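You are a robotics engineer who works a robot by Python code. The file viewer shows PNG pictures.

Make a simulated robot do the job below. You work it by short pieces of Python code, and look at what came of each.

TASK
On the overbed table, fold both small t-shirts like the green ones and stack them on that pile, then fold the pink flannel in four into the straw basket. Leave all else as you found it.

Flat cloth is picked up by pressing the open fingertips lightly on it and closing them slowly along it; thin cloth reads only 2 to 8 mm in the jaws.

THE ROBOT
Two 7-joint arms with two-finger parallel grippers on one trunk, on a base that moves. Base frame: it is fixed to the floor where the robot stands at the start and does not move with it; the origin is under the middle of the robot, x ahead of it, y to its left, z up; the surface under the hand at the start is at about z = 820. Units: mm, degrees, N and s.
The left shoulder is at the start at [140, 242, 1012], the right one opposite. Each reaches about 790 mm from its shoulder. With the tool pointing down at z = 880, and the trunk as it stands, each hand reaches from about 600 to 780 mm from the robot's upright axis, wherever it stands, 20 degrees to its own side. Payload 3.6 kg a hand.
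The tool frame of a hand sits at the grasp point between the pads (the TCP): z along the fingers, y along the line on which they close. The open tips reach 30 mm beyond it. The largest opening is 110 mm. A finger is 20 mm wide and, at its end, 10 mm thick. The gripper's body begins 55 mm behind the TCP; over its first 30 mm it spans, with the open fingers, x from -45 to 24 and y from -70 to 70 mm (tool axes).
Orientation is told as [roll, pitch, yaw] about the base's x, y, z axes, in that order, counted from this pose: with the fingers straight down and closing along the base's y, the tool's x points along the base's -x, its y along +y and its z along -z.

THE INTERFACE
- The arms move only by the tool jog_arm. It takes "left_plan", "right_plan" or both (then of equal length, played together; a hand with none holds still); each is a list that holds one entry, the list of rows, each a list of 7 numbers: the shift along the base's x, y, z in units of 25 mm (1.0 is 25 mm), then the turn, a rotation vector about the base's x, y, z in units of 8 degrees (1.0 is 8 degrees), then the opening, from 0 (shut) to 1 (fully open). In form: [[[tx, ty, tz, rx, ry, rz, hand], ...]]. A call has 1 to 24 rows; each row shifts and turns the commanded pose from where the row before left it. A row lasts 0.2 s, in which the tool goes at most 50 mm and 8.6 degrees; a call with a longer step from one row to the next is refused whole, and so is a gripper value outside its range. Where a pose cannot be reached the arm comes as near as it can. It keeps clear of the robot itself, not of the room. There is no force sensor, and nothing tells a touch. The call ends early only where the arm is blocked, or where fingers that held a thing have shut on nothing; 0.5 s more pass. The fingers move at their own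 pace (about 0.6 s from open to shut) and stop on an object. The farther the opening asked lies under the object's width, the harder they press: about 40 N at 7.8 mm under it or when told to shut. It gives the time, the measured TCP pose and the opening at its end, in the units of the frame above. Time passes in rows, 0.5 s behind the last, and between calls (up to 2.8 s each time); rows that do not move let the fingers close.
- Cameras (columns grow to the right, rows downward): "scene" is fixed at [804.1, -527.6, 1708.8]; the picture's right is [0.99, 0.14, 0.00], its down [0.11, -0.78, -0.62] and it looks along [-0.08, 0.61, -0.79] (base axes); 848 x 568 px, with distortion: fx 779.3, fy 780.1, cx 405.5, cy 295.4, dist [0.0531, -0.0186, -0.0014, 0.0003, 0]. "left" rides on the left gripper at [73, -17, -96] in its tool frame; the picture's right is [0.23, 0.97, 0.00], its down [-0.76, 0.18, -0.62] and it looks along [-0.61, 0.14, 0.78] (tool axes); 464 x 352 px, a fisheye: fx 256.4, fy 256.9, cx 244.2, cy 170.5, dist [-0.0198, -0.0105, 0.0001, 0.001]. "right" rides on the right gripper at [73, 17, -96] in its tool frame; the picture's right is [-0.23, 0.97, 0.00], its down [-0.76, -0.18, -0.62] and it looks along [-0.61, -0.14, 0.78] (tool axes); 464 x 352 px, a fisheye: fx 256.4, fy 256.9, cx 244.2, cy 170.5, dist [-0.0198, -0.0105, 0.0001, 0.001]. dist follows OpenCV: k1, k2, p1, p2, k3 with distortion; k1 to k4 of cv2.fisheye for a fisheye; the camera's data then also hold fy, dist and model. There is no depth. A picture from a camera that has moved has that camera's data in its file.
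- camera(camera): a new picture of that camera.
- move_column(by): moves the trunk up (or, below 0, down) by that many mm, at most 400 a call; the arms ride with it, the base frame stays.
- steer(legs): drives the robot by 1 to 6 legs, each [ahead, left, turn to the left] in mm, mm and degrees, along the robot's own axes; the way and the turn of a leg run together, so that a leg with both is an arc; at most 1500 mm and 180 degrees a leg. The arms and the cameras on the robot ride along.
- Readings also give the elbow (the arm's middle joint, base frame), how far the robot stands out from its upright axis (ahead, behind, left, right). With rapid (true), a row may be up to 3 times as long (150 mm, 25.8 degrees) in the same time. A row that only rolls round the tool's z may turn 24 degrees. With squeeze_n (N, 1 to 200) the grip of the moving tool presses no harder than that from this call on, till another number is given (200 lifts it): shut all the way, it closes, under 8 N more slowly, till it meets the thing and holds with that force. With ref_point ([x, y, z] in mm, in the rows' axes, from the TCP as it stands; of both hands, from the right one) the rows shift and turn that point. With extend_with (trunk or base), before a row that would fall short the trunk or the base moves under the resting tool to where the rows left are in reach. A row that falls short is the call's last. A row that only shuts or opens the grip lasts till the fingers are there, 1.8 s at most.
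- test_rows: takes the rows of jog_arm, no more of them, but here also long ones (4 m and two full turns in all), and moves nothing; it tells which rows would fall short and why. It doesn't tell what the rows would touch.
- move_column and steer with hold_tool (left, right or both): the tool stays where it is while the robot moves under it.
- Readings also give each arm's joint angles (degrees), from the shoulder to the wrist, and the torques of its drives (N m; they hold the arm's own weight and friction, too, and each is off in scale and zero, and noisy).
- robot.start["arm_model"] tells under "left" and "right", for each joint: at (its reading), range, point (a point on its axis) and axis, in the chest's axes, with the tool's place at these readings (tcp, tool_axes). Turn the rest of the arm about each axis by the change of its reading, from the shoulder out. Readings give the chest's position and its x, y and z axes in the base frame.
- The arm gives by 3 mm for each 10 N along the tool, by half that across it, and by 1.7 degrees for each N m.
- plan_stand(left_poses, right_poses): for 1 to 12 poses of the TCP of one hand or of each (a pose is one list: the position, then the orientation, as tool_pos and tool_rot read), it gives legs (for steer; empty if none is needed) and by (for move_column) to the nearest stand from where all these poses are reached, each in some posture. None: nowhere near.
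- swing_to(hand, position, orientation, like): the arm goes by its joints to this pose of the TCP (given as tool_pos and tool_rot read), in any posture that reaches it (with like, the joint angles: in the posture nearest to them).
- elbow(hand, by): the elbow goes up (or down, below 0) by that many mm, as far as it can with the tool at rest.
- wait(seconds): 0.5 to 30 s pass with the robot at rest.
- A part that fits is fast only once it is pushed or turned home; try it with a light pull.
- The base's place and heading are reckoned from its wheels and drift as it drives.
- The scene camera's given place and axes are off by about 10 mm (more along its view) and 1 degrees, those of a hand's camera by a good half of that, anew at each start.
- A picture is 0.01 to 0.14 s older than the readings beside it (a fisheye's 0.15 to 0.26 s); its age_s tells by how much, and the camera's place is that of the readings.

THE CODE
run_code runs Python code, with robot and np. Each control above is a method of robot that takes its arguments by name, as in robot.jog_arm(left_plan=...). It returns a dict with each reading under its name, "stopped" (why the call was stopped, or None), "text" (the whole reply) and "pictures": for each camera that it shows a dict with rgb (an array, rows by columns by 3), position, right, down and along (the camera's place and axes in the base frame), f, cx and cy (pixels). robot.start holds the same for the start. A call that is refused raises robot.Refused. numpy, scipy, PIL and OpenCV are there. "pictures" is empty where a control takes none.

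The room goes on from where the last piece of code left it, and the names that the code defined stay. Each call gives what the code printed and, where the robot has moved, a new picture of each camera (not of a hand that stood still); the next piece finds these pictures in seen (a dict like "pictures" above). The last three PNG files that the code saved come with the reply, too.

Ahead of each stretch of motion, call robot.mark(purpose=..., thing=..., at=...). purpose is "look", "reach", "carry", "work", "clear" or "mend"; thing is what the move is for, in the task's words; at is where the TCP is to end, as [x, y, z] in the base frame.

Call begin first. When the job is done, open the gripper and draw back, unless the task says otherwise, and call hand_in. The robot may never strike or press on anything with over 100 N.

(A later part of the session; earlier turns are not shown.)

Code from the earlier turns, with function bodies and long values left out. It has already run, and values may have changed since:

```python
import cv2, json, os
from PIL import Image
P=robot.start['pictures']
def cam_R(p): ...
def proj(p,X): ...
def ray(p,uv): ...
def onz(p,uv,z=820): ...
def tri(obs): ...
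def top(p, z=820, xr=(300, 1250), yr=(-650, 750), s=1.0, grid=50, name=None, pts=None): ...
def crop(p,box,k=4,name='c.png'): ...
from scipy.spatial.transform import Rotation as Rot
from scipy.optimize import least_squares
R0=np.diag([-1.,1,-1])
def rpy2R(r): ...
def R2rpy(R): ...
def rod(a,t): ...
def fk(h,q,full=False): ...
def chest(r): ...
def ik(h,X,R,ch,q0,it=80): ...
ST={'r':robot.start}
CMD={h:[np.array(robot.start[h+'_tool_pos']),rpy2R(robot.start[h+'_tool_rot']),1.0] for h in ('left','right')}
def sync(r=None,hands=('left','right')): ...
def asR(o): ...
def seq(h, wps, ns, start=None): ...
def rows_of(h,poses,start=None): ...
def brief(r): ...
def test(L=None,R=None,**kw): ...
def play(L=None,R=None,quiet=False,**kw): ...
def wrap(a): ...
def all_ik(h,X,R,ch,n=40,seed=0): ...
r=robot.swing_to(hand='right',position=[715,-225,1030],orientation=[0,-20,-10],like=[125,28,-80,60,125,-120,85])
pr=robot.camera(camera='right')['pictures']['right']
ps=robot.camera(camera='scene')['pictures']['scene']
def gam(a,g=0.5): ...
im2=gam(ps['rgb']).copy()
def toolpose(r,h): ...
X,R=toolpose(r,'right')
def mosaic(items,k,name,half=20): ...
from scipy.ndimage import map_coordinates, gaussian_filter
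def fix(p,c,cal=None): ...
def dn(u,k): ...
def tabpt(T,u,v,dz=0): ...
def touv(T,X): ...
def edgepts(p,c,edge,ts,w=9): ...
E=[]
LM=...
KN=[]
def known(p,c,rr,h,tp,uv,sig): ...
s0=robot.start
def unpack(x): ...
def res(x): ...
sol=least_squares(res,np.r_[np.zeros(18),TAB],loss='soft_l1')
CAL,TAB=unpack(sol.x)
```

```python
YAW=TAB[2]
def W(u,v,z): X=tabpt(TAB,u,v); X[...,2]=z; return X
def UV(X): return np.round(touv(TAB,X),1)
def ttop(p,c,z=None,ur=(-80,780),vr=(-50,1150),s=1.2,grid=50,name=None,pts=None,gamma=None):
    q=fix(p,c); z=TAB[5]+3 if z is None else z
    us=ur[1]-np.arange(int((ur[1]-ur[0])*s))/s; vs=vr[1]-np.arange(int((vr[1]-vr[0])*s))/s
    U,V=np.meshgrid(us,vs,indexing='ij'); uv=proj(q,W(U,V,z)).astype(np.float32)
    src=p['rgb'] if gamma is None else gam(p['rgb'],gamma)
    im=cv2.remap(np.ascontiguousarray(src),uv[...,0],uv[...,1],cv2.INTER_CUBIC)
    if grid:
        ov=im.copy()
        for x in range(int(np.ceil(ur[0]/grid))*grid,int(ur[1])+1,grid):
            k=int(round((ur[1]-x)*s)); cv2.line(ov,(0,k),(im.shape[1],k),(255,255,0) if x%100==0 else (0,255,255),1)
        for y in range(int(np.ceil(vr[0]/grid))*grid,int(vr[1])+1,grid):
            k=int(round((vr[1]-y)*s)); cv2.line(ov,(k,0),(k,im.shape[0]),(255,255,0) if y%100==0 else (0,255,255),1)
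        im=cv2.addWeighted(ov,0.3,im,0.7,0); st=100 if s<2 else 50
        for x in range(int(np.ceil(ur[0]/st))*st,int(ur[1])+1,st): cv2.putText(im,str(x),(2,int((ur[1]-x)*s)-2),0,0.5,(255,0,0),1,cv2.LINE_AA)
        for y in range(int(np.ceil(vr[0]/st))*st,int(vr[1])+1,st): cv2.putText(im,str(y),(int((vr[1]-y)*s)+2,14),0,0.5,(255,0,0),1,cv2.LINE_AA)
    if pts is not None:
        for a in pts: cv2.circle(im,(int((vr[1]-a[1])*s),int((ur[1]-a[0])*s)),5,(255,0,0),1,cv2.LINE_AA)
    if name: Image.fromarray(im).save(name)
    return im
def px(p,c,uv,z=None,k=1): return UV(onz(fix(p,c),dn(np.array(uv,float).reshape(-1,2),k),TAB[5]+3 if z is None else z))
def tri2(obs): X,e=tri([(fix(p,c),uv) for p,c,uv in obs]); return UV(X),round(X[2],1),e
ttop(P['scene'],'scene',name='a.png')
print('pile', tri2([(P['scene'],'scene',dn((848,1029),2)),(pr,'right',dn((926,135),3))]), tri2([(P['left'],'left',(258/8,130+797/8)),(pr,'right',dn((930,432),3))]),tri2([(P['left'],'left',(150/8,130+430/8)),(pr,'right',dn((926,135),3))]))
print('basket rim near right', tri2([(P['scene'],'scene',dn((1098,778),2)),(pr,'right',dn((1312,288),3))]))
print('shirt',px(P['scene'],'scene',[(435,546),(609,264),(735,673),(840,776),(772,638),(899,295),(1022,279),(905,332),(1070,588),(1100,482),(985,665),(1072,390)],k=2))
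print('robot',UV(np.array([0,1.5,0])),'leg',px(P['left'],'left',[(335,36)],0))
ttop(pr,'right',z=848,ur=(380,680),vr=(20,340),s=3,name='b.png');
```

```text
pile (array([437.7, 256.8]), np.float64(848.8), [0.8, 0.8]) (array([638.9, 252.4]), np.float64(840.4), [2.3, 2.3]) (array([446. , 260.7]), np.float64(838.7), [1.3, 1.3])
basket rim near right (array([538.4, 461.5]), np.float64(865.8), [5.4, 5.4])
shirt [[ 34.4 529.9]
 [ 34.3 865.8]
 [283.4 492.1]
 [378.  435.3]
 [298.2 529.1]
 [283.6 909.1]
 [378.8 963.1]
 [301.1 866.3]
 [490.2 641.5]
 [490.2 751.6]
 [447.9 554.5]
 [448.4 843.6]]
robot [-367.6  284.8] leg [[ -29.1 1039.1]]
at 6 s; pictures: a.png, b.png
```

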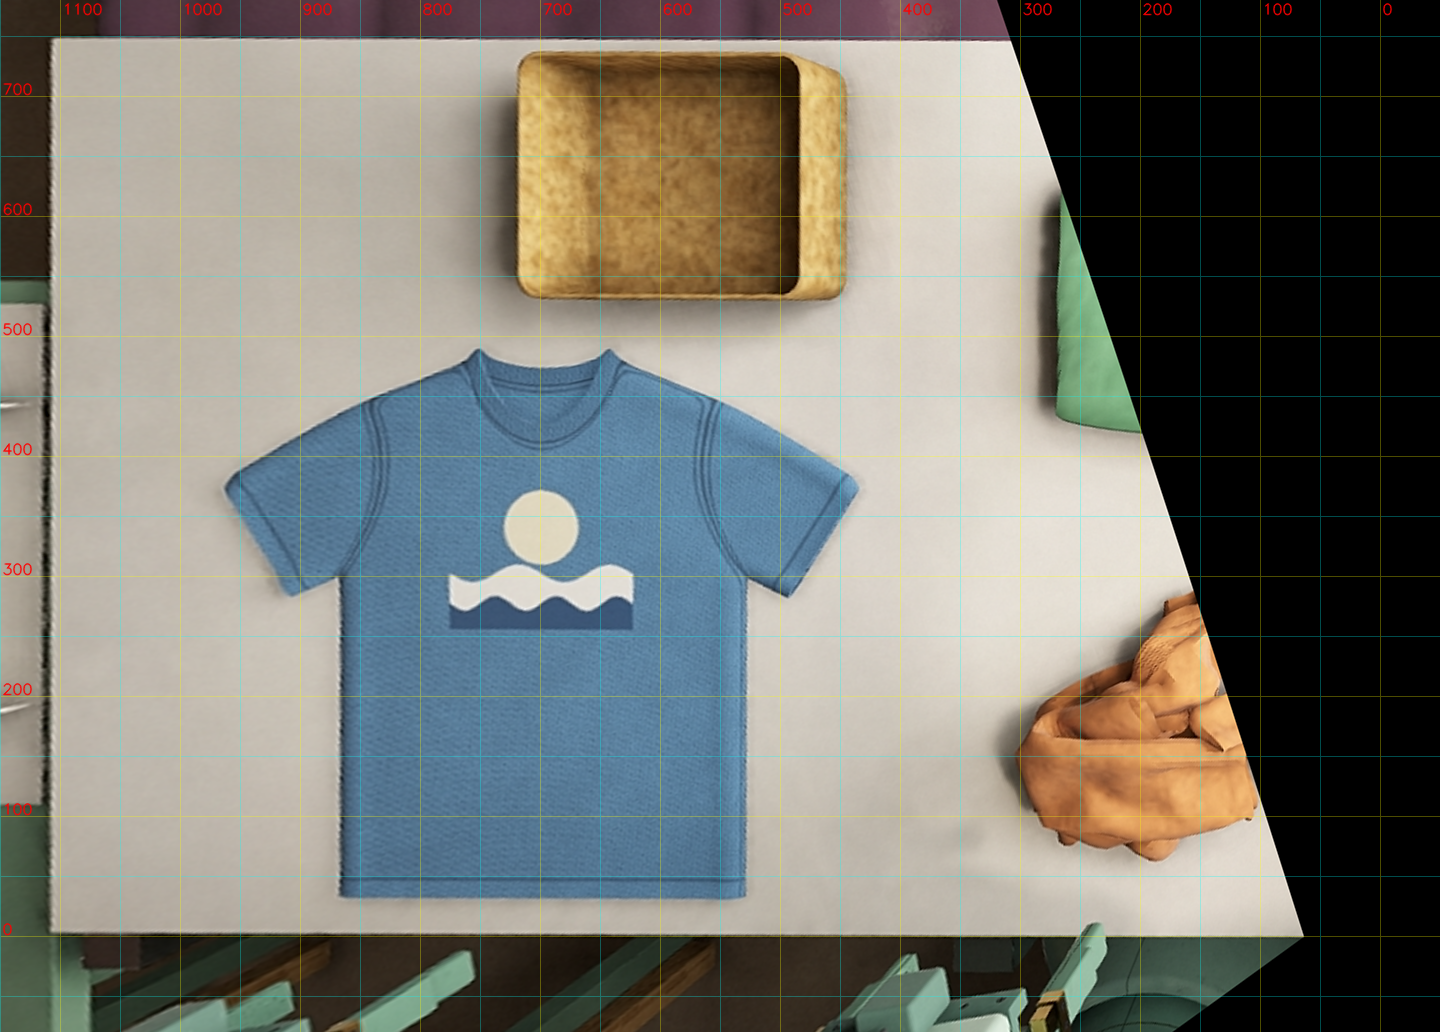

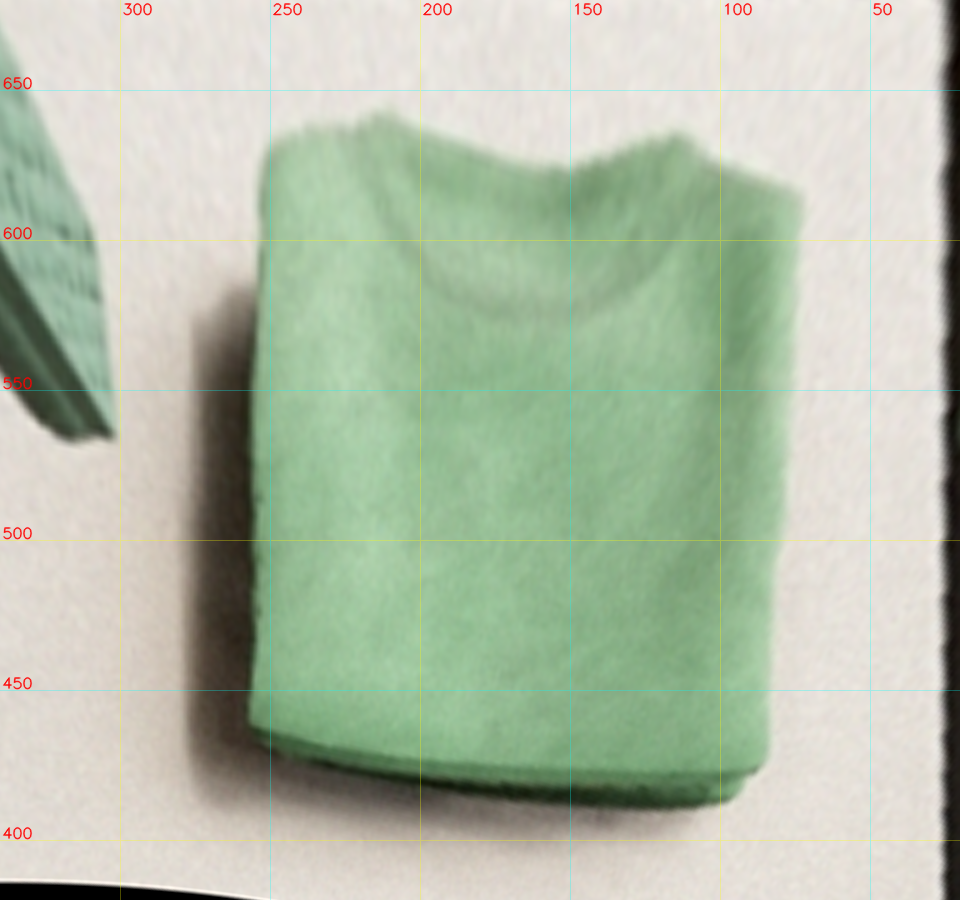

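```python
crop(gam(P['right']['rgb'],0.45),(0,0,200,352),4,'a.png'); crop(gam(pr['rgb'],0.45),(0,0,464,352),3,'b.png')
print(tri2([(P['right'],'right',dn((80,862),3)),(pr,'right',dn((42,718),3))]),tri2([(P['right'],'right',dn((152,917),3)),(pr,'right',dn((138,762),3))]))
```

```text
(array([ 631.1, -563.1]), np.float64(955.9), [1.6, 1.6]) (array([ 748.4, -531.8]), np.float64(960.8), [0.0, 0.0])
at 6 s; pictures: a.png, b.png
```

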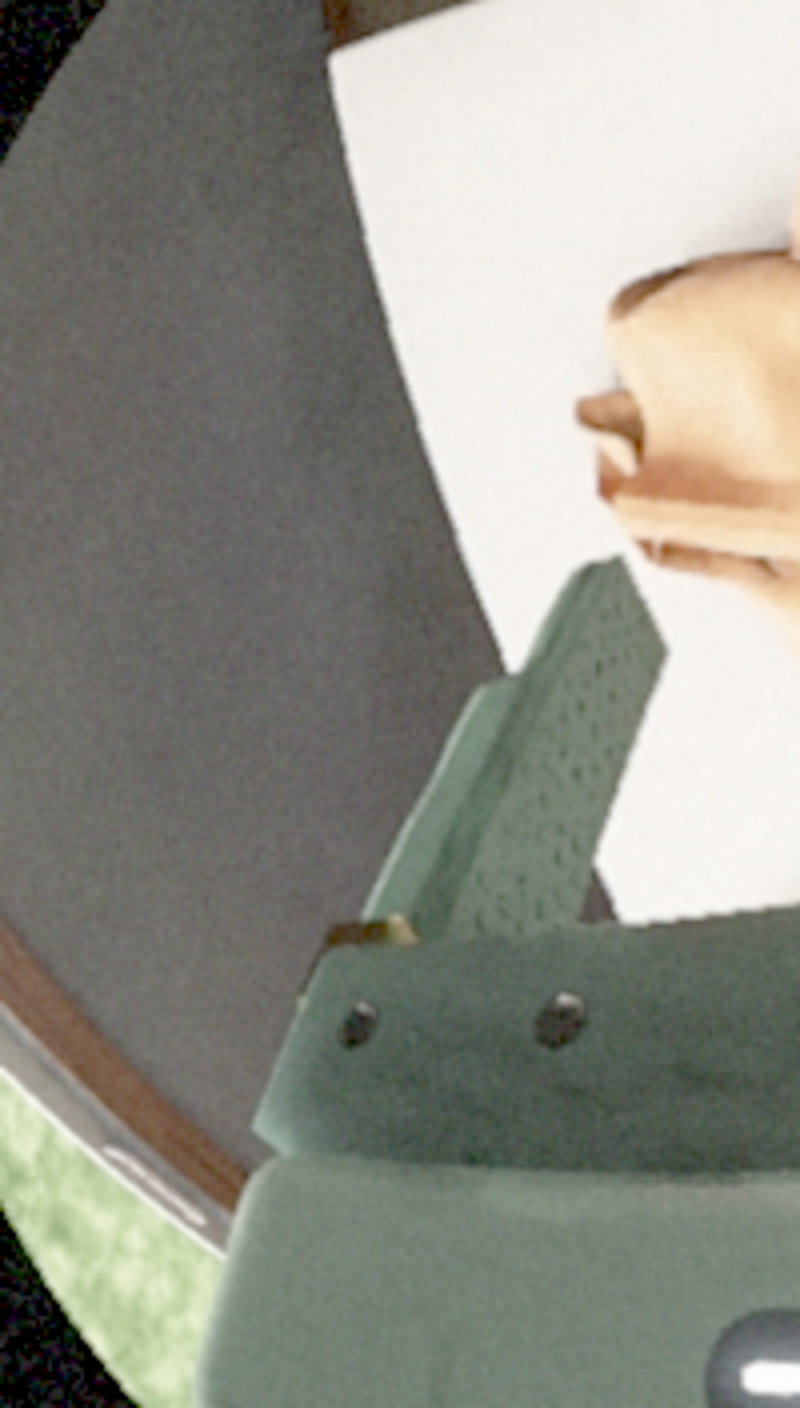

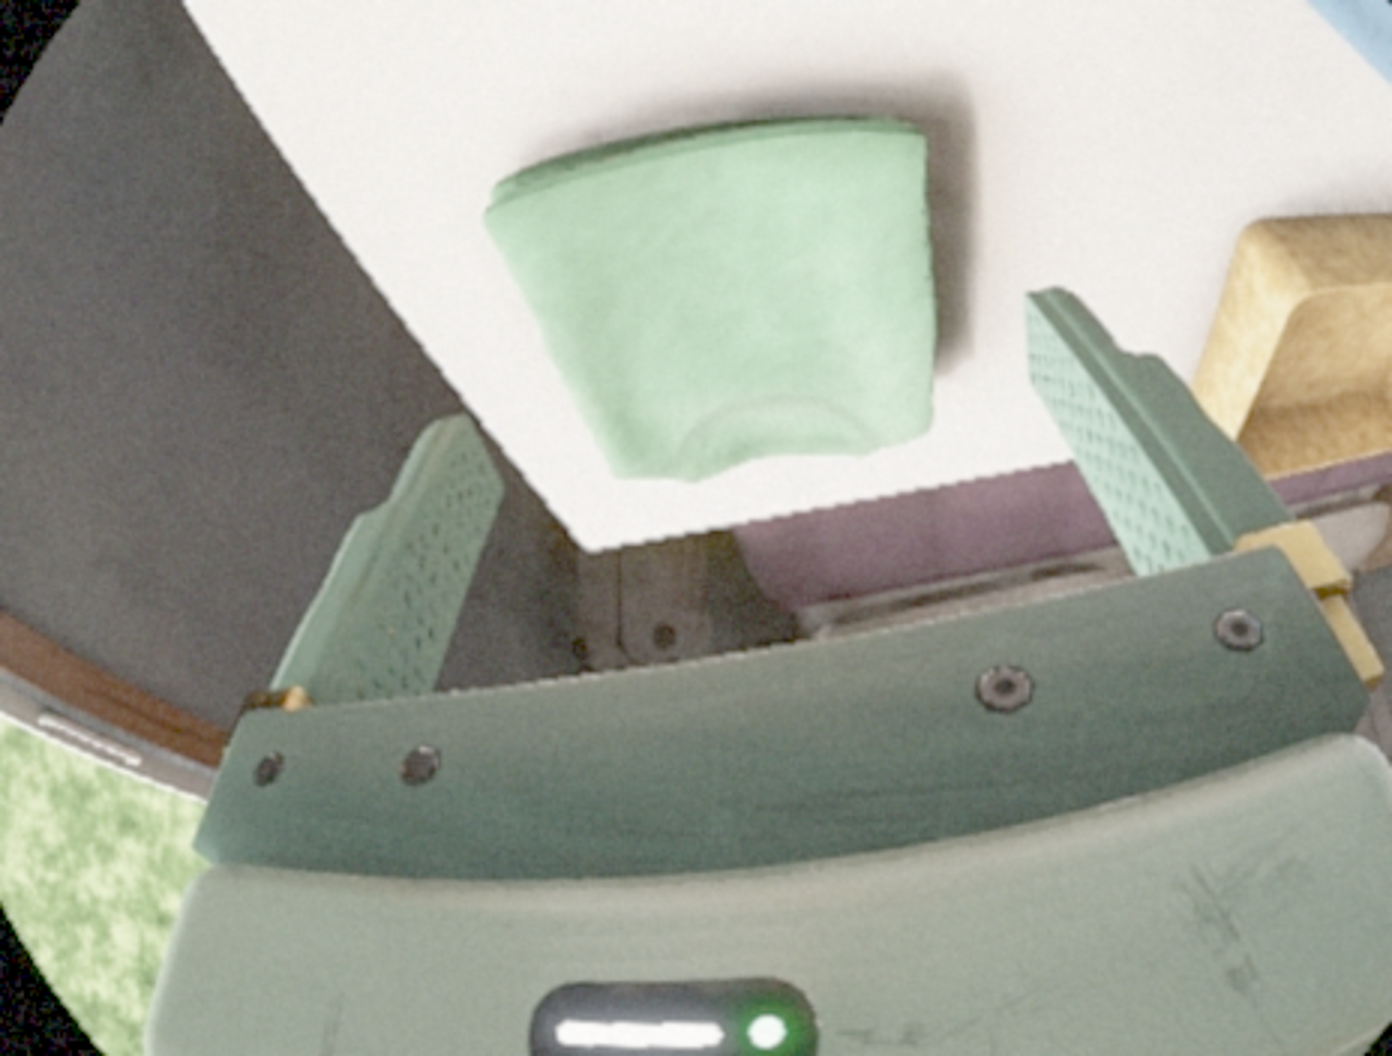

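```python
for x in (720,735,750,770,790,810,830):
    print(x,test(R=seq('right',[([650,-242,900],[0,0,90],55),([x,-242,845],[0,0,90],55)],[1,1])))
for x in (690,705,720,740,760):
    print(x,test(R=seq('right',[([650,-60,900],[0,0,90],55),([x,-60,845],[0,0,90],55)],[1,1])))
print('left',test(L=seq('left',[([650,228,960],[0,0,-90],55),([717,228,845],[0,0,-90],55)],[1,1])))
o=fix(P['scene'],'scene')
for z in (700,740,780,815): print(z,'green corner',px(P['scene'],'scene',[(270,8),(670,98)],z,2),'shelf',px(P['scene'],'scene',[(785,120),(840,12),(872,130)],z,2))
print(tri2([(P['scene'],'scene',dn((872,130),2)),(P['left'],'left',dn((1270,628),3))]))
```

```text
720 every row is in reach
735 every row is in reach
750 right hand would fall short: row 2 (row 2: the arm is stretched; short by 8.0 mm and 0.0 degrees; the last pose is in reach with the trunk moved by -50.0 mm; with extend_with the robot looks for a place from which the rows are in reach)
770 right hand would fall short: row 2 (row 2: the arm is stretched; short by 30.0 mm and 0.0 degrees; the last pose is in reach with the trunk moved by -100.0 mm; with extend_with the robot looks for a place from which the rows are in reach)
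790 right hand would fall short: row 2 (row 2: the arm is stretched; short by 51.0 mm and 0.0 degrees; no clear posture reaches the last pose from here; it does with the base 100.0 mm ahead and 0.0 to the left; it does with the tool turned by [0.0, -30.0, 0.0] degrees about the base axes; with extend_with the robot looks for a place from which the rows are in reach)
810 right hand would fall short: row 2 (row 2: the arm is stretched; short by 72.0 mm and 0.0 degrees; no clear posture reaches the last pose from here; it does with the base 200.0 mm ahead and 0.0 to the left; with extend_with the robot looks for a place from which the rows are in reach)
830 right hand would fall short: row 2 (row 2: the arm is stretched; short by 93.0 mm and 0.0 degrees; no clear posture reaches the last pose from here; it does with the base 200.0 mm ahead and 0.0 to the left; with extend_with the robot looks for a place from which the rows are in reach)
690 every row is in reach
705 every row is in reach
720 right hand would fall short: row 2 (row 2: the arm is stretched; short by 6.0 mm and 0.0 degrees; the last pose is in reach with the trunk moved by -50.0 mm; with extend_with the robot looks for a place from which the rows are in reach)
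740 right hand would fall short: row 2 (row 2: the arm is stretched; short by 30.0 mm and 0.0 degrees; the last pose is in reach with the trunk moved by -100.0 mm; with extend_with the robot looks for a place from which the rows are in reach)
760 right hand would fall short: row 2 (row 2: the arm is stretched; short by 51.0 mm and 0.0 degrees; no clear posture reaches the last pose from here; it does with the base 100.0 mm ahead and 0.0 to the left; it does with the tool turned by [0.0, -30.0, 0.0] degrees about the base axes; with extend_with the robot looks for a place from which the rows are in reach)
left every row is in reach
700 green corner [[-556.3 1270.1]
 [ -69.4 1264. ]] shelf [[  60.8 1267.9]
 [  55.7 1482.9]
 [ 154.1 1281.6]]
740 green corner [[-513.8 1216. ]
 [ -46.2 1210.1]] shelf [[  78.9 1213.8]
 [  73.9 1420.3]
 [ 168.5 1227. ]]
780 green corner [[-471.3 1161.8]
 [ -23.  1156.2]] shelf [[  96.9 1159.7]
 [  92.2 1357.7]
 [ 182.8 1172.3]]
815 green corner [[-434.1 1114.4]
 [  -2.7 1109. ]] shelf [[ 112.7 1112.4]
 [ 108.1 1302.9]
 [ 195.4 1124.5]]
(array([ 185.5, 1161.7]), np.float64(792.7), [4.1, 4.1])
at 6 s; pictures: scene
```

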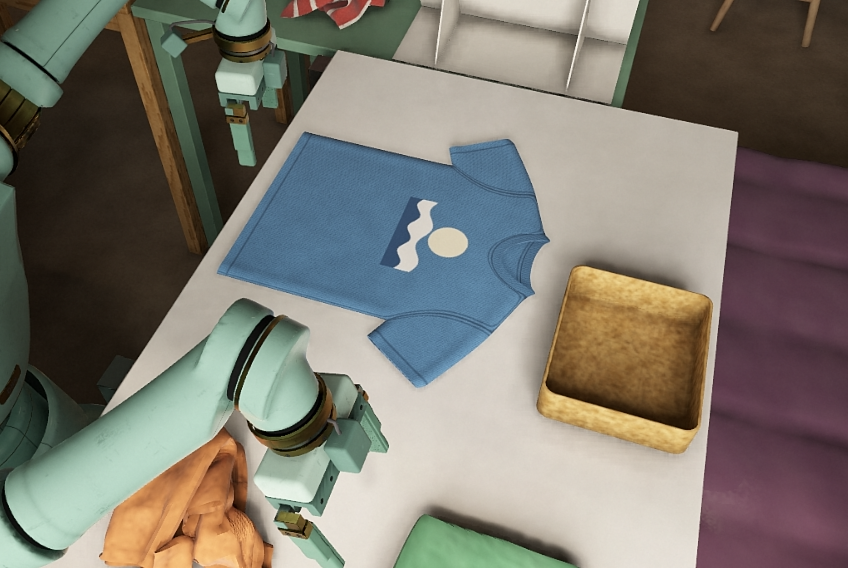

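```python
def base_uv(r=None):
    r=r or ST['r']; b=r['robot x, y, heading']; return np.r_[touv(TAB,np.array([b[0],b[1],0.])),b[2]-YAW]
def leg_to(u,v,hd):
    b=ST['r']['robot x, y, heading']; X=W(u,v,0)[:2]-np.array(b[:2]); turn=hd+YAW-b[2]
    a=np.radians(b[2]+turn/2); d=np.array([X[0]*np.cos(a)+X[1]*np.sin(a),-X[0]*np.sin(a)+X[1]*np.cos(a)])
    t=np.radians(turn)/2
    if abs(t)>1e-6: d*=t/np.sin(t)
    return [float(d[0]),float(d[1]),float(turn)]
L=seq('left',[([665,198,965],[0,0,-90],60)],[12]); R=seq('right',[([665,-82,965],[0,0,90],60)],[12])
print(test(L,R)); print(leg_to(-280,640,0))
robot.mark(purpose='reach',thing='blue t-shirt',at=W(435,558,850).tolist())
r=play(L,R)
if ST['ok']:
    r=robot.steer(legs=[leg_to(-280,640,0)]); ST['r']=r; sync(); brief(r); print(base_uv(), r['stands out'], r['chest position'])
def snap():
    d={c:robot.camera(camera=c)['pictures'][c] for c in ('scene','left','right')}; d['r']=ST['r']; SN.append(d); return d
SN=[]; S=snap()
```

```text
every row is in reach
[118.37446777718587, 346.8010744439089, -9.855958843943537]
t 9.8 stopped None base [-0.4, 1.5, -0.0] trunk [-132.0, 632.0]
  left [664.9, 197.6, 964.8] [-0.1, 0.0, -89.9] w 60.0 q [117.3, 24.1, -75.2, 61.9, 142.1, -140.5, 2.8] elb [433.0, 343.9, 1058.1]
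  right [665.9, -82.3, 965.6] [0.2, -0.2, 89.9] w 60.0 q [116.1, 6.8, -69.8, 51.2, 137.7, -142.5, 10.0] elb [449.9, -251.0, 1056.9]
t 12.9 stopped None base [144.1, 324.6, -10.3] trunk [-132.0, 632.0]
  left [834.1, 402.5, 964.8] [-0.2, 0.0, -99.9] w 60.0 q [117.3, 24.2, -75.2, 62.1, 142.2, -140.5, 2.9] elb [630.9, 587.0, 1058.1]
  right [785.8, 126.5, 965.1] [0.1, -0.2, 79.8] w 60.0 q [116.0, 6.8, -69.8, 51.3, 137.7, -142.5, 10.1] elb [544.0, -2.2, 1055.9]
[-2.80975109e+02  6.27816249e+02 -4.44041156e-01] [720.0, 300.0, 420.0, 330.0] [265.4, 303.0, 1022.0]
at 13 s; pictures: scene, right, left
```

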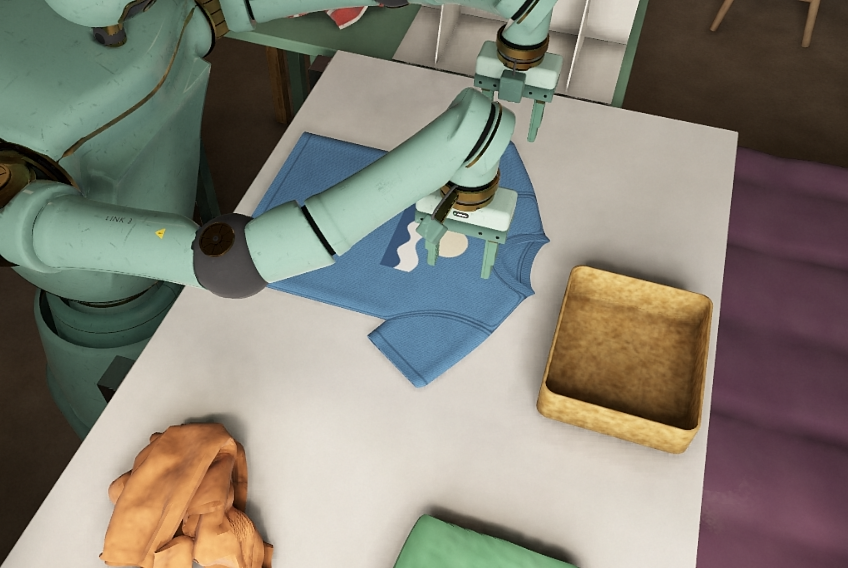

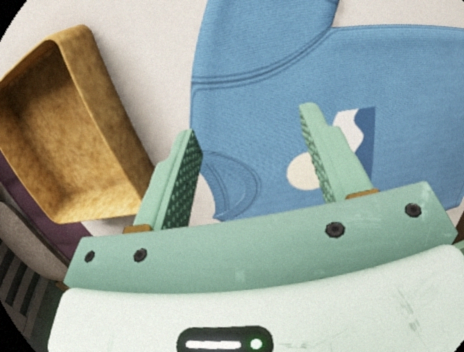

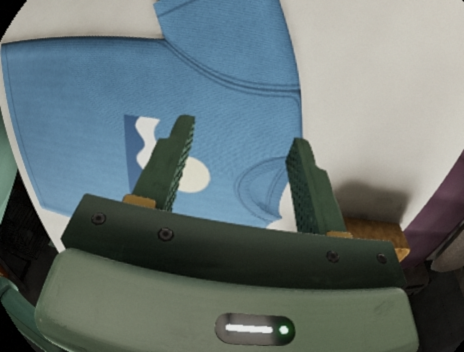

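```python
a=ttop(S['left'],'left',ur=(0,600),vr=(400,1000),s=1.3); b=ttop(S['right'],'right',ur=(0,600),vr=(400,1000),s=1.3)
Image.fromarray(np.hstack([a,b])).save('a.png')
Image.fromarray(S['left']['rgb']).resize((1392,1056),Image.BICUBIC).save('l.png'); Image.fromarray(S['right']['rgb']).resize((1392,1056),Image.BICUBIC).save('r.png')
```

```text
at 13 s; pictures: a.png, l.png, r.png
```

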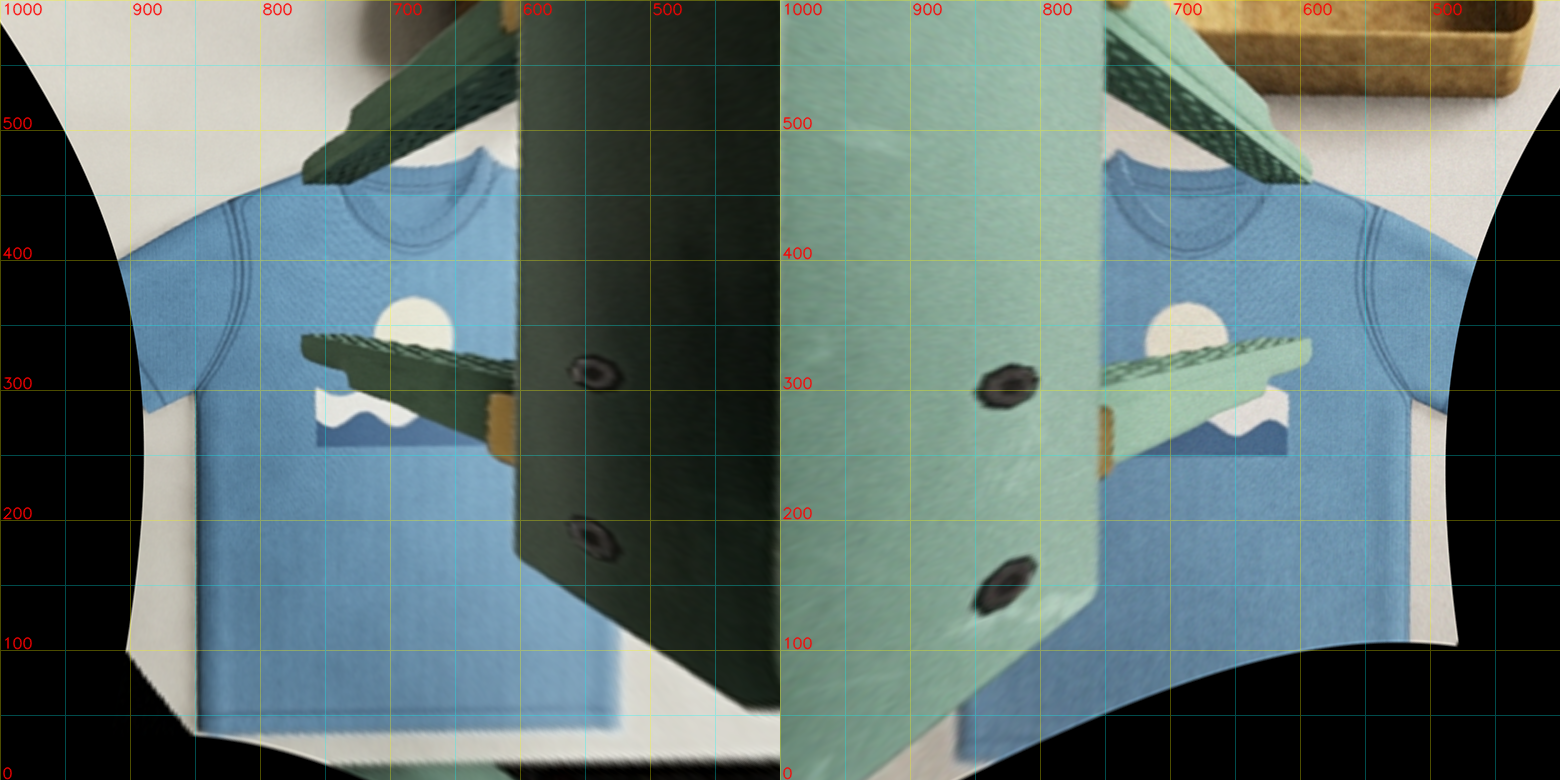

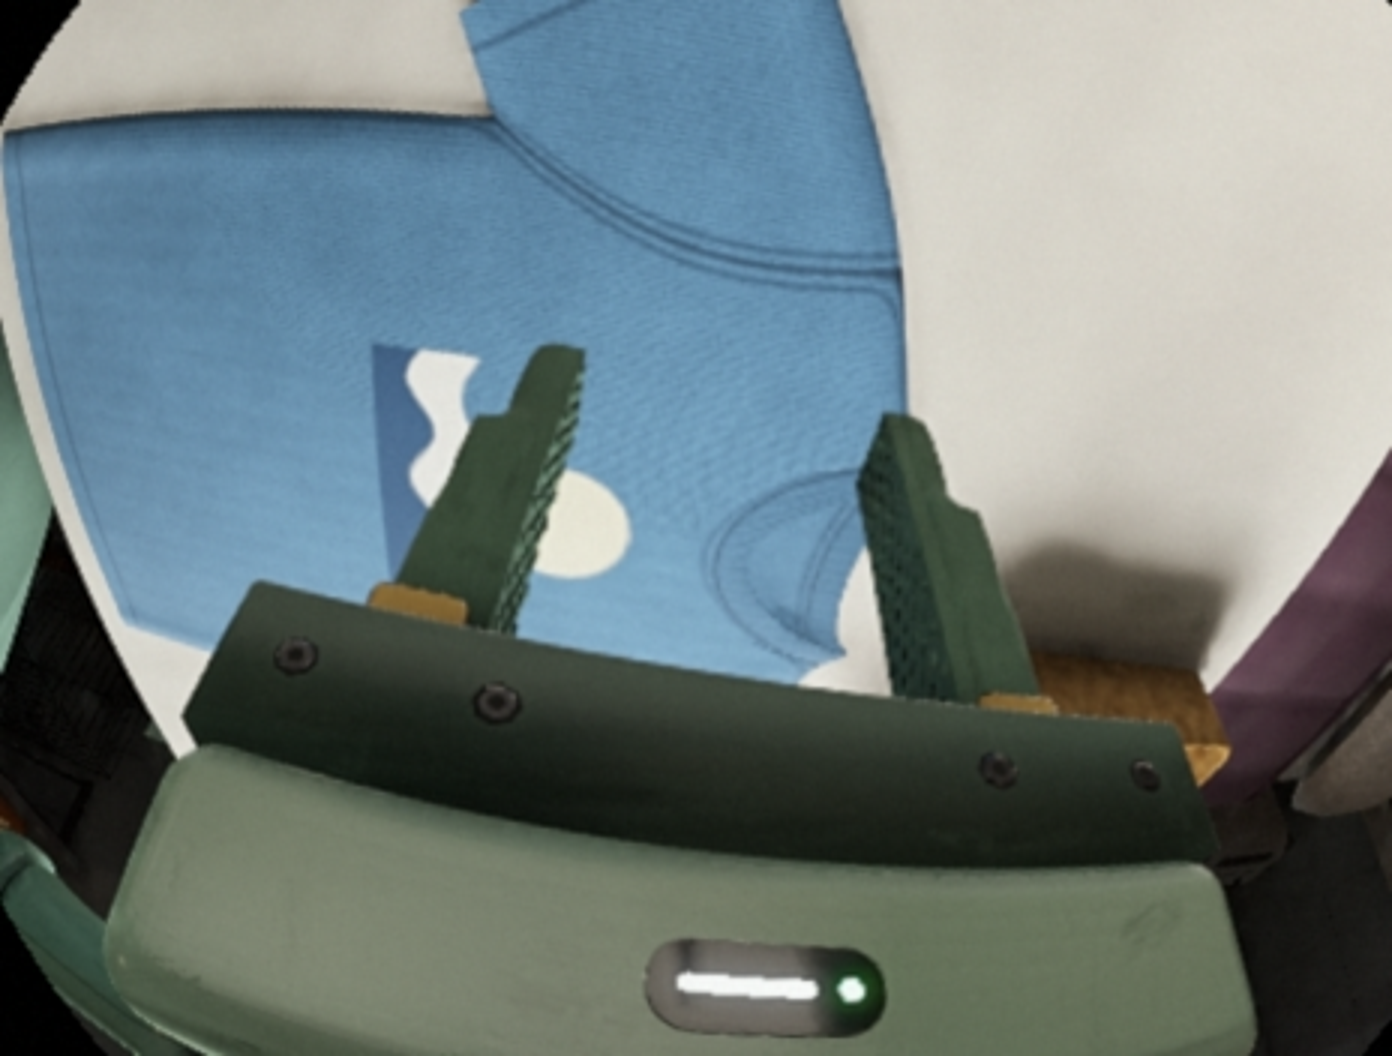

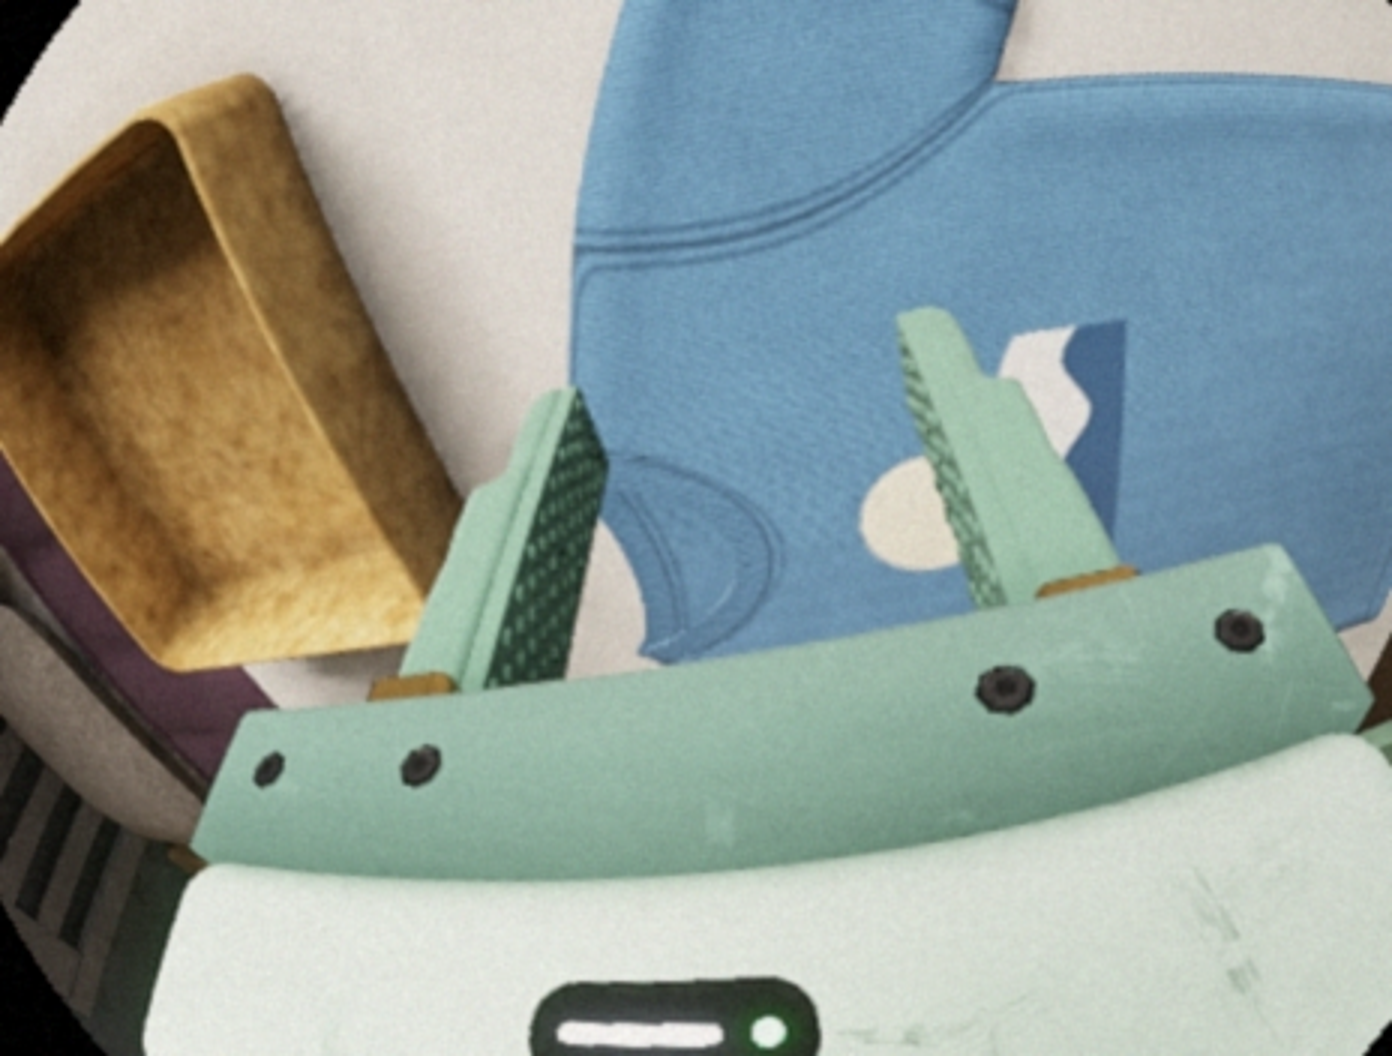

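```python
sc=P['scene']
LM2=[ # scene px(2x), left px(3x), right px(3x)
 ((896,484),(579,524),(918,514)),
 ((823,394),(373,344),None),((760,527),None,(1126,319)),
 ((874,405),(480,358),None),((817,543),None,(1075,326)),
 ((1070,588),(847,654),None),((1100,482),None,(642,655)),
 ((1072,390),(902,270),None),((985,665),None,(574,247)),
 ((905,332),(495,117),None),((772,638),None,(998,80)),
 ((899,295),(461,12),None),((609,264),(4,133),(1373,620)),((435,546),(125,624),None)]
LM2[0]=((896,484),(579,524),None)
def res2(x):
    cal,T=unpack(x); o=[res(x[:24])]; Tr=T.copy(); Tr[:3]+=x[24:27]
    for s_,l_,r_ in LM2:
        a=touv(T,onz(fix(sc,'scene',cal),[dn(s_,2)],T[5]+4))[0]
        for c,q,k in (('left',l_,27),('right',r_,30)):
            if q is not None:
                pp=fix(S[c],c,cal); pp['position']=pp['position']+x[k:k+3]
                b=touv(Tr,onz(pp,[dn(q,3)],T[5]+4))[0]; o.append((a-b)/(2 if s_[0]>700 else 4))
    o.append(x[27:33]/2.0)
    for c,h,tp,uv in [('left','left',(9,-30,29),dn((585,350),3)),('left','left',(9,30,29),dn((886,414),3)),('left','left',(-9,30,29),dn((857,482),3)),('right','right',(9,-30,29),dn((578,388),3)),('right','right',(-9,-30,29),dn((610,462),3)),('right','right',(9,30,29),dn((897,317),3))]:
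        X,R=toolpose(S['r'],h); o.append((proj(fix(S[c],c,cal),R@np.array(tp,float)+X)-uv)/2)
    return np.concatenate(o)
sol2=least_squares(res2,np.r_[sol.x,0,-16,0,np.zeros(6)],loss='soft_l1'); CAL,TAB=unpack(sol2.x); TAB=TAB.copy()
np.set_printoptions(suppress=True,precision=2,linewidth=160)
print(CAL,TAB,sol2.x[24:],sol2.cost); print(np.round(np.sqrt(np.diag(np.linalg.inv(sol2.jac.T@sol2.jac))),2)); print(np.round(sol2.fun[-52:],1))
TR=TAB.copy(); TR[:3]+=sol2.x[24:27]
def W(u,v,z,T=None): X=tabpt(TR if T is None else T,u,v); X[...,2]=z; return X
def UV(X,T=None): return np.round(touv(TR if T is None else T,X),1)
def TT(p,c): return TAB if c=='scene' else p.get('TR',TR)
def ttop(p,c,z=None,ur=(-80,780),vr=(-50,1150),s=1.2,grid=50,name=None,pts=None,gamma=None):
    q=fix(p,c); z=TAB[5]+3 if z is None else z
    us=ur[1]-np.arange(int((ur[1]-ur[0])*s))/s; vs=vr[1]-np.arange(int((vr[1]-vr[0])*s))/s
    U,V=np.meshgrid(us,vs,indexing='ij'); uv=proj(q,W(U,V,z,TT(p,c))).astype(np.float32)
    src=p['rgb'] if gamma is None else gam(p['rgb'],gamma)
    im=cv2.remap(np.ascontiguousarray(src),uv[...,0],uv[...,1],cv2.INTER_CUBIC)
    if grid:
        ov=im.copy()
        for x in range(int(np.ceil(ur[0]/grid))*grid,int(ur[1])+1,grid):
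            k=int(round((ur[1]-x)*s)); cv2.line(ov,(0,k),(im.shape[1],k),(255,255,0) if x%100==0 else (0,255,255),1)
        for y in range(int(np.ceil(vr[0]/grid))*grid,int(vr[1])+1,grid):
            k=int(round((vr[1]-y)*s)); cv2.line(ov,(k,0),(k,im.shape[0]),(255,255,0) if y%100==0 else (0,255,255),1)
        im=cv2.addWeighted(ov,0.3,im,0.7,0); st=100 if s<2 else 50
        for x in range(int(np.ceil(ur[0]/st))*st,int(ur[1])+1,st): cv2.putText(im,str(x),(2,int((ur[1]-x)*s)-2),0,0.5,(255,0,0),1,cv2.LINE_AA)
        for y in range(int(np.ceil(vr[0]/st))*st,int(vr[1])+1,st): cv2.putText(im,str(y),(int((vr[1]-y)*s)+2,14),0,0.5,(255,0,0),1,cv2.LINE_AA)
    if pts is not None:
        for a in pts: cv2.circle(im,(int((vr[1]-a[1])*s),int((ur[1]-a[0])*s)),5,(255,0,0),1,cv2.LINE_AA)
    if name: Image.fromarray(im).save(name)
    return im
def px(p,c,uv,z=None,k=1): return UV(onz(fix(p,c),dn(np.array(uv,float).reshape(-1,2),k),TAB[5]+3 if z is None else z),TT(p,c))
def camT(p,c):
    # camera expressed in table coordinates (u,v,z)
    q=fix(p,c); T=TT(p,c); a=np.radians(T[2]); M=np.array([[np.cos(a),np.sin(a),0],[-np.sin(a),np.cos(a),0],[0,0,1]])
    q['position']=M@(q['position']-np.array([T[0],T[1],0]))
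    for k in ('right','down','along'): q[k]=M@q[k]
    return q
def tri2(obs): X,e=tri([(camT(p,c),uv) for p,c,uv in obs]); return np.round(X,1),e
for p in (P['left'],P['right'],pr): p['TR']=TAB.copy()
def snap():
    d={c:robot.camera(camera=c)['pictures'][c] for c in ('scene','left','right')}; d['r']=ST['r']
    for c in ('left','right'): d[c]['TR']=TR.copy()
    SN.append(d); return d
def base_uv(r=None):
    r=r or ST['r']; b=r['robot x, y, heading']; return np.r_[touv(TR,np.array([b[0],b[1],0.])),b[2]-TR[2]]
def leg_to(u,v,hd):
    b=ST['r']['robot x, y, heading']; X=W(u,v,0)[:2]-np.array(b[:2]); turn=hd+TR[2]-b[2]
    a=np.radians(b[2]+turn/2); d=np.array([X[0]*np.cos(a)+X[1]*np.sin(a),-X[0]*np.sin(a)+X[1]*np.cos(a)])
    t=np.radians(turn)/2
    if abs(t)>1e-6: d*=t/np.sin(t)
    return [float(d[0]),float(d[1]),float(turn)]
def O(yaw=0,pitch=0,roll=0):
    # table axes: first yaw, then lean the fingers ahead (pitch>0) and to the left (roll>0)
    return (Rot.from_euler('z',TR[2],degrees=True)*Rot.from_euler('x',roll,degrees=True)*Rot.from_euler('y',-pitch,degrees=True)*Rot.from_euler('z',yaw,degrees=True)).as_matrix()@R0
def tip(u,v,z,R): return W(u,v,z)-30*R[:,2]
print(base_uv())
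print('shirt',px(P['scene'],'scene',[(435,546),(609,264),(840,776),(1022,279),(1070,588),(1100,482),(985,665),(1072,390)],k=2))
print(px(S['left'],'left',[(902,270)],k=3),px(S['right'],'right',[(574,247)],k=3))
```

```text
{'scene': array([ 2.51, -3.32,  4.36,  0.04, -0.43,  0.61]), 'left': array([ 3.54, -0.7 , -9.99, -0.  ,  0.81, -0.11]), 'right': array([-0.76,  2.55,  0.98,  0.26,  0.44, -0.71])} [ 313.55 -341.48   -9.96  745.91 1105.91  813.07] [ -5.55 -12.66   0.14  -1.71   0.68   2.69   1.71  -0.68  -2.4 ] 34.787512288898135
[4.67 4.46 4.49 0.24 0.22 0.18 1.17 1.02 1.59 0.29 0.34 0.25 0.82 0.79 1.29 0.22 0.23 0.2  1.64 2.7  0.16 3.26 5.34 1.92 4.91 4.03 0.34 2.4  1.92 2.02 2.4
 1.92 1.93]
[-0.1 -0.3 -1.   0.1 -4.3 -0.5  0.7  0.7 -0.9  0.3 -1.   0.8 10.8  0.   0.2 -1.8  0.5 -0.6 -0.2  0.8  0.5  0.3  0.2 -1.1 -0.9  0.2 -0.   2.1  0.2 -0.2  0.4
 -2.3  0.4 -1.1 -0.9  0.3  1.3  0.9 -0.3 -1.2  0.1  0.5 -0.7 -0.5 -0.4 -0.1  0.3  0.1  0.1  0.3 -0.2  0.3]
[-277.26  640.84   -0.48]
shirt [[ 34.2 528. ]
 [ 34.3 862. ]
 [377.1 433.7]
 [377.6 958.2]
 [488.7 638.8]
 [488.6 748.1]
 [446.7 552.2]
 [447.  839.5]]
[[448.8 837.1]] [[445.  552.3]]
at 13 s; pictures: none, as the robot has not moved
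```

```python
RL=O(-90); RR=O(90)
L=seq('left',[(W(434,834,885),RL,54),(W(436,834,853),RL,54)],[3,2]); R=seq('right',[(W(434,557,885),RR,54),(W(436,557,853),RR,54)],[3,2])
print(test(L,R))
robot.mark(purpose='reach',thing='blue t-shirt',at=W(436,557,845).tolist())
r=play(L,R)
def err(r=None):
    r=r or ST['r']
    for h in ('left','right'): print('  ',h,'cmd z',round(CMD[h][0][2],1),'meas-cmd',np.array(r[h+'_tool_pos'])-CMD[h][0],'tq',r[h+'_joint torques'],'w',r[h+'_grip_width'])
err(); S=snap()
def hands(S,name='h.png',k=2):
    Image.fromarray(np.hstack([cv2.resize(S[c]['rgb'],None,fx=k,fy=k,interpolation=cv2.INTER_CUBIC) for c in ('left','right')])).save(name)
hands(S)
```

```text
every row is in reach
t 14.6 stopped None base [144.1, 324.5, -10.3] trunk [-132.0, 632.0]
  left [880.1, 393.1, 852.9] [0.2, -0.1, -99.9] w 52.9 q [104.1, 16.8, -68.0, 47.6, 116.5, -125.9, -17.4] elb [638.0, 547.0, 993.0]
  right [832.1, 120.4, 852.2] [0.1, 0.0, 80.2] w 54.0 q [106.2, -2.7, -65.2, 30.0, 109.1, -123.1, -17.5] elb [553.0, 48.0, 1004.9]
   left cmd z 853.0 meas-cmd [ 0.24 -0.18 -0.1 ] tq [19.71, 1.25, 4.53, 2.62, 0.13, -0.1, 0.05] w 52.9
   right cmd z 853.0 meas-cmd [-0.51  0.06 -0.8 ] tq [17.94, 0.84, 3.77, 2.81, 0.01, -0.04, 0.0] w 54.0
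at 15 s; pictures: scene, right, left, h.png
```

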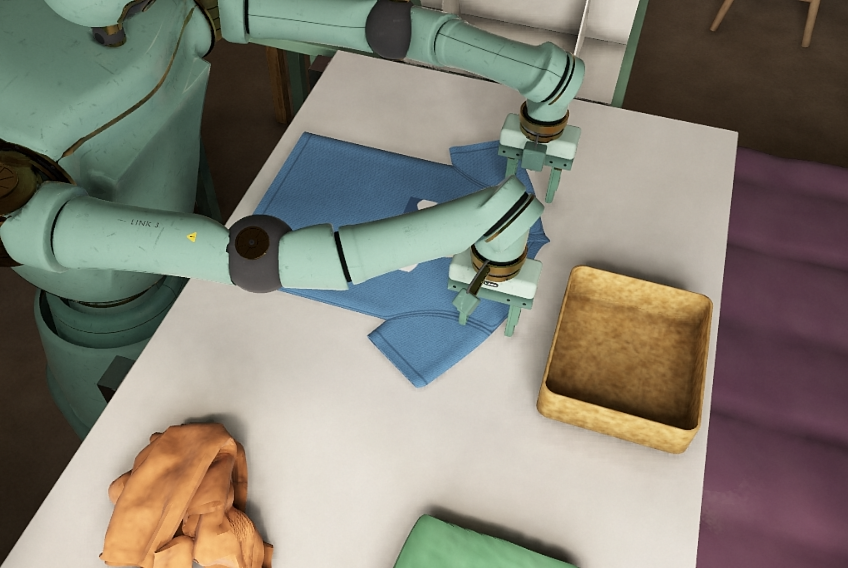

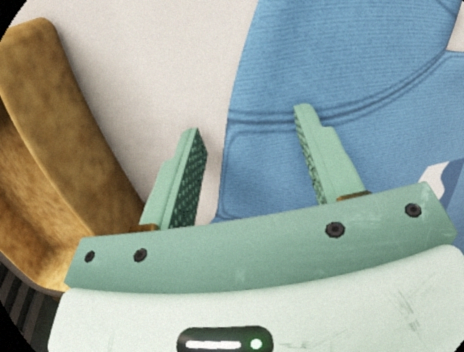

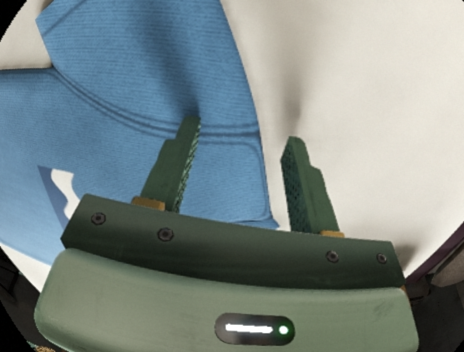

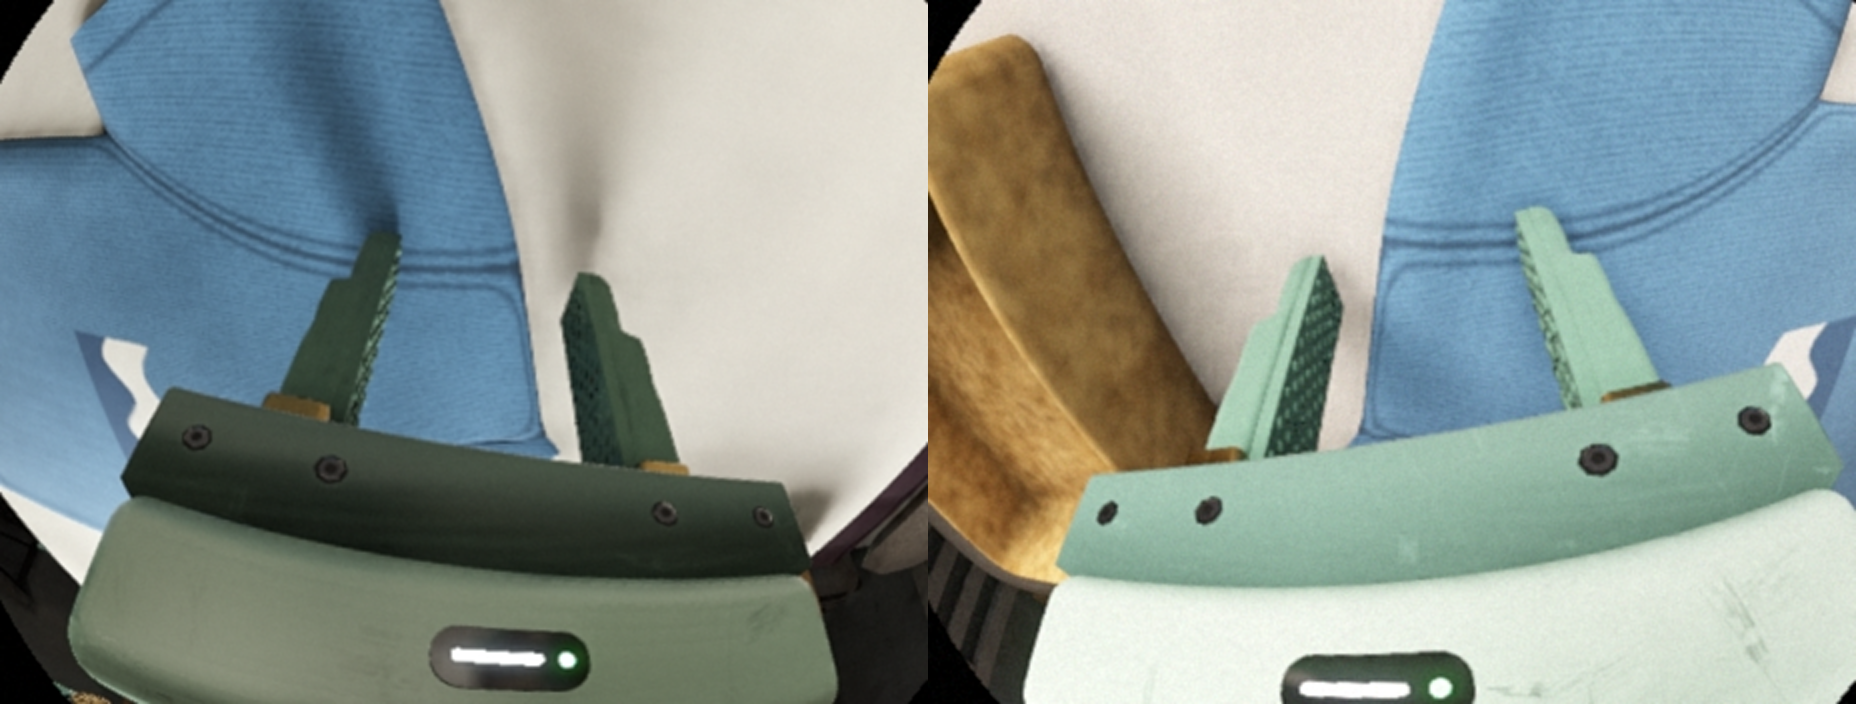

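```python
def dz(h,d): return CMD[h][0]+np.array([0,0,d])
r=play(seq('left',[(dz('left',-7),None,None)],[1]),seq('right',[(dz('right',-7),None,None)],[1]),quiet=True); err()
```

```text
left cmd z 846.0 meas-cmd [-1.46 -0.38  2.9 ] tq [16.38, 0.08, 3.51, 1.73, 0.07, -0.1, -0.01] w 52.9
   right cmd z 846.0 meas-cmd [-1.11  0.06  4.  ] tq [13.43, 0.55, 2.59, 1.15, 0.0, -0.24, -0.03] w 53.9
at 15 s; pictures: scene, left
```

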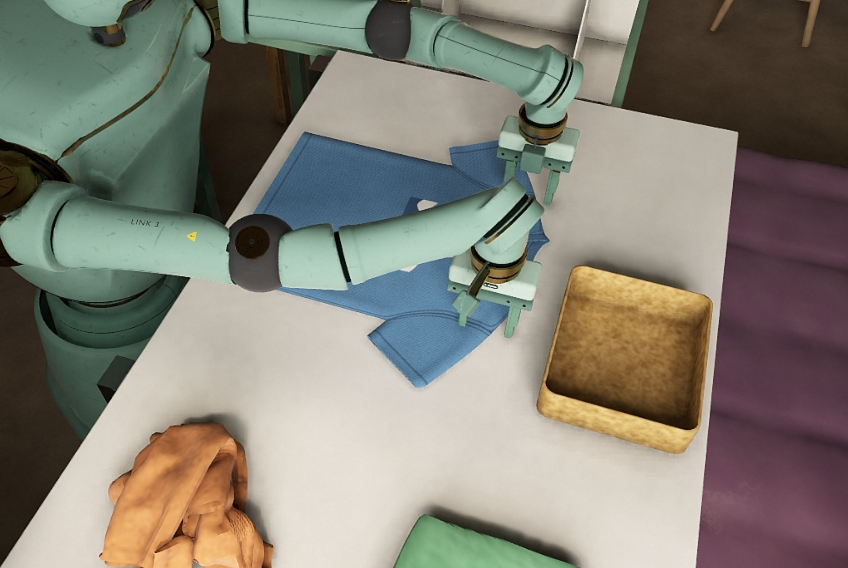

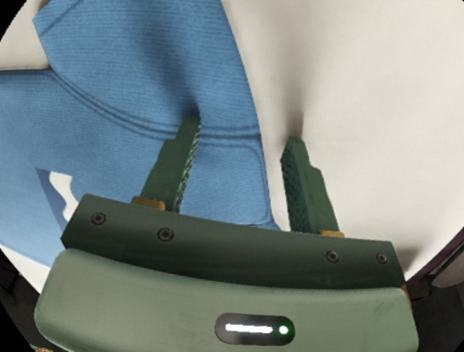

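```python
r=play(seq('left',[(dz('left',1),None,0),(None,None,0)],[7,1]),seq('right',[(dz('right',1.5),None,0),(None,None,0)],[7,1]),quiet=True); err()
S=snap(); hands(S,'a.png')
```

```text
left cmd z 847.0 meas-cmd [-1.56 -0.48  1.9 ] tq [17.18, 1.59, 3.65, 2.05, -0.11, -0.22, 0.02] w 3.3
   right cmd z 847.5 meas-cmd [-1.01  0.46  2.8 ] tq [15.65, 1.05, 3.08, 2.02, -0.12, 0.01, -0.03] w 3.1
at 23 s; pictures: scene, right, left, a.png
```

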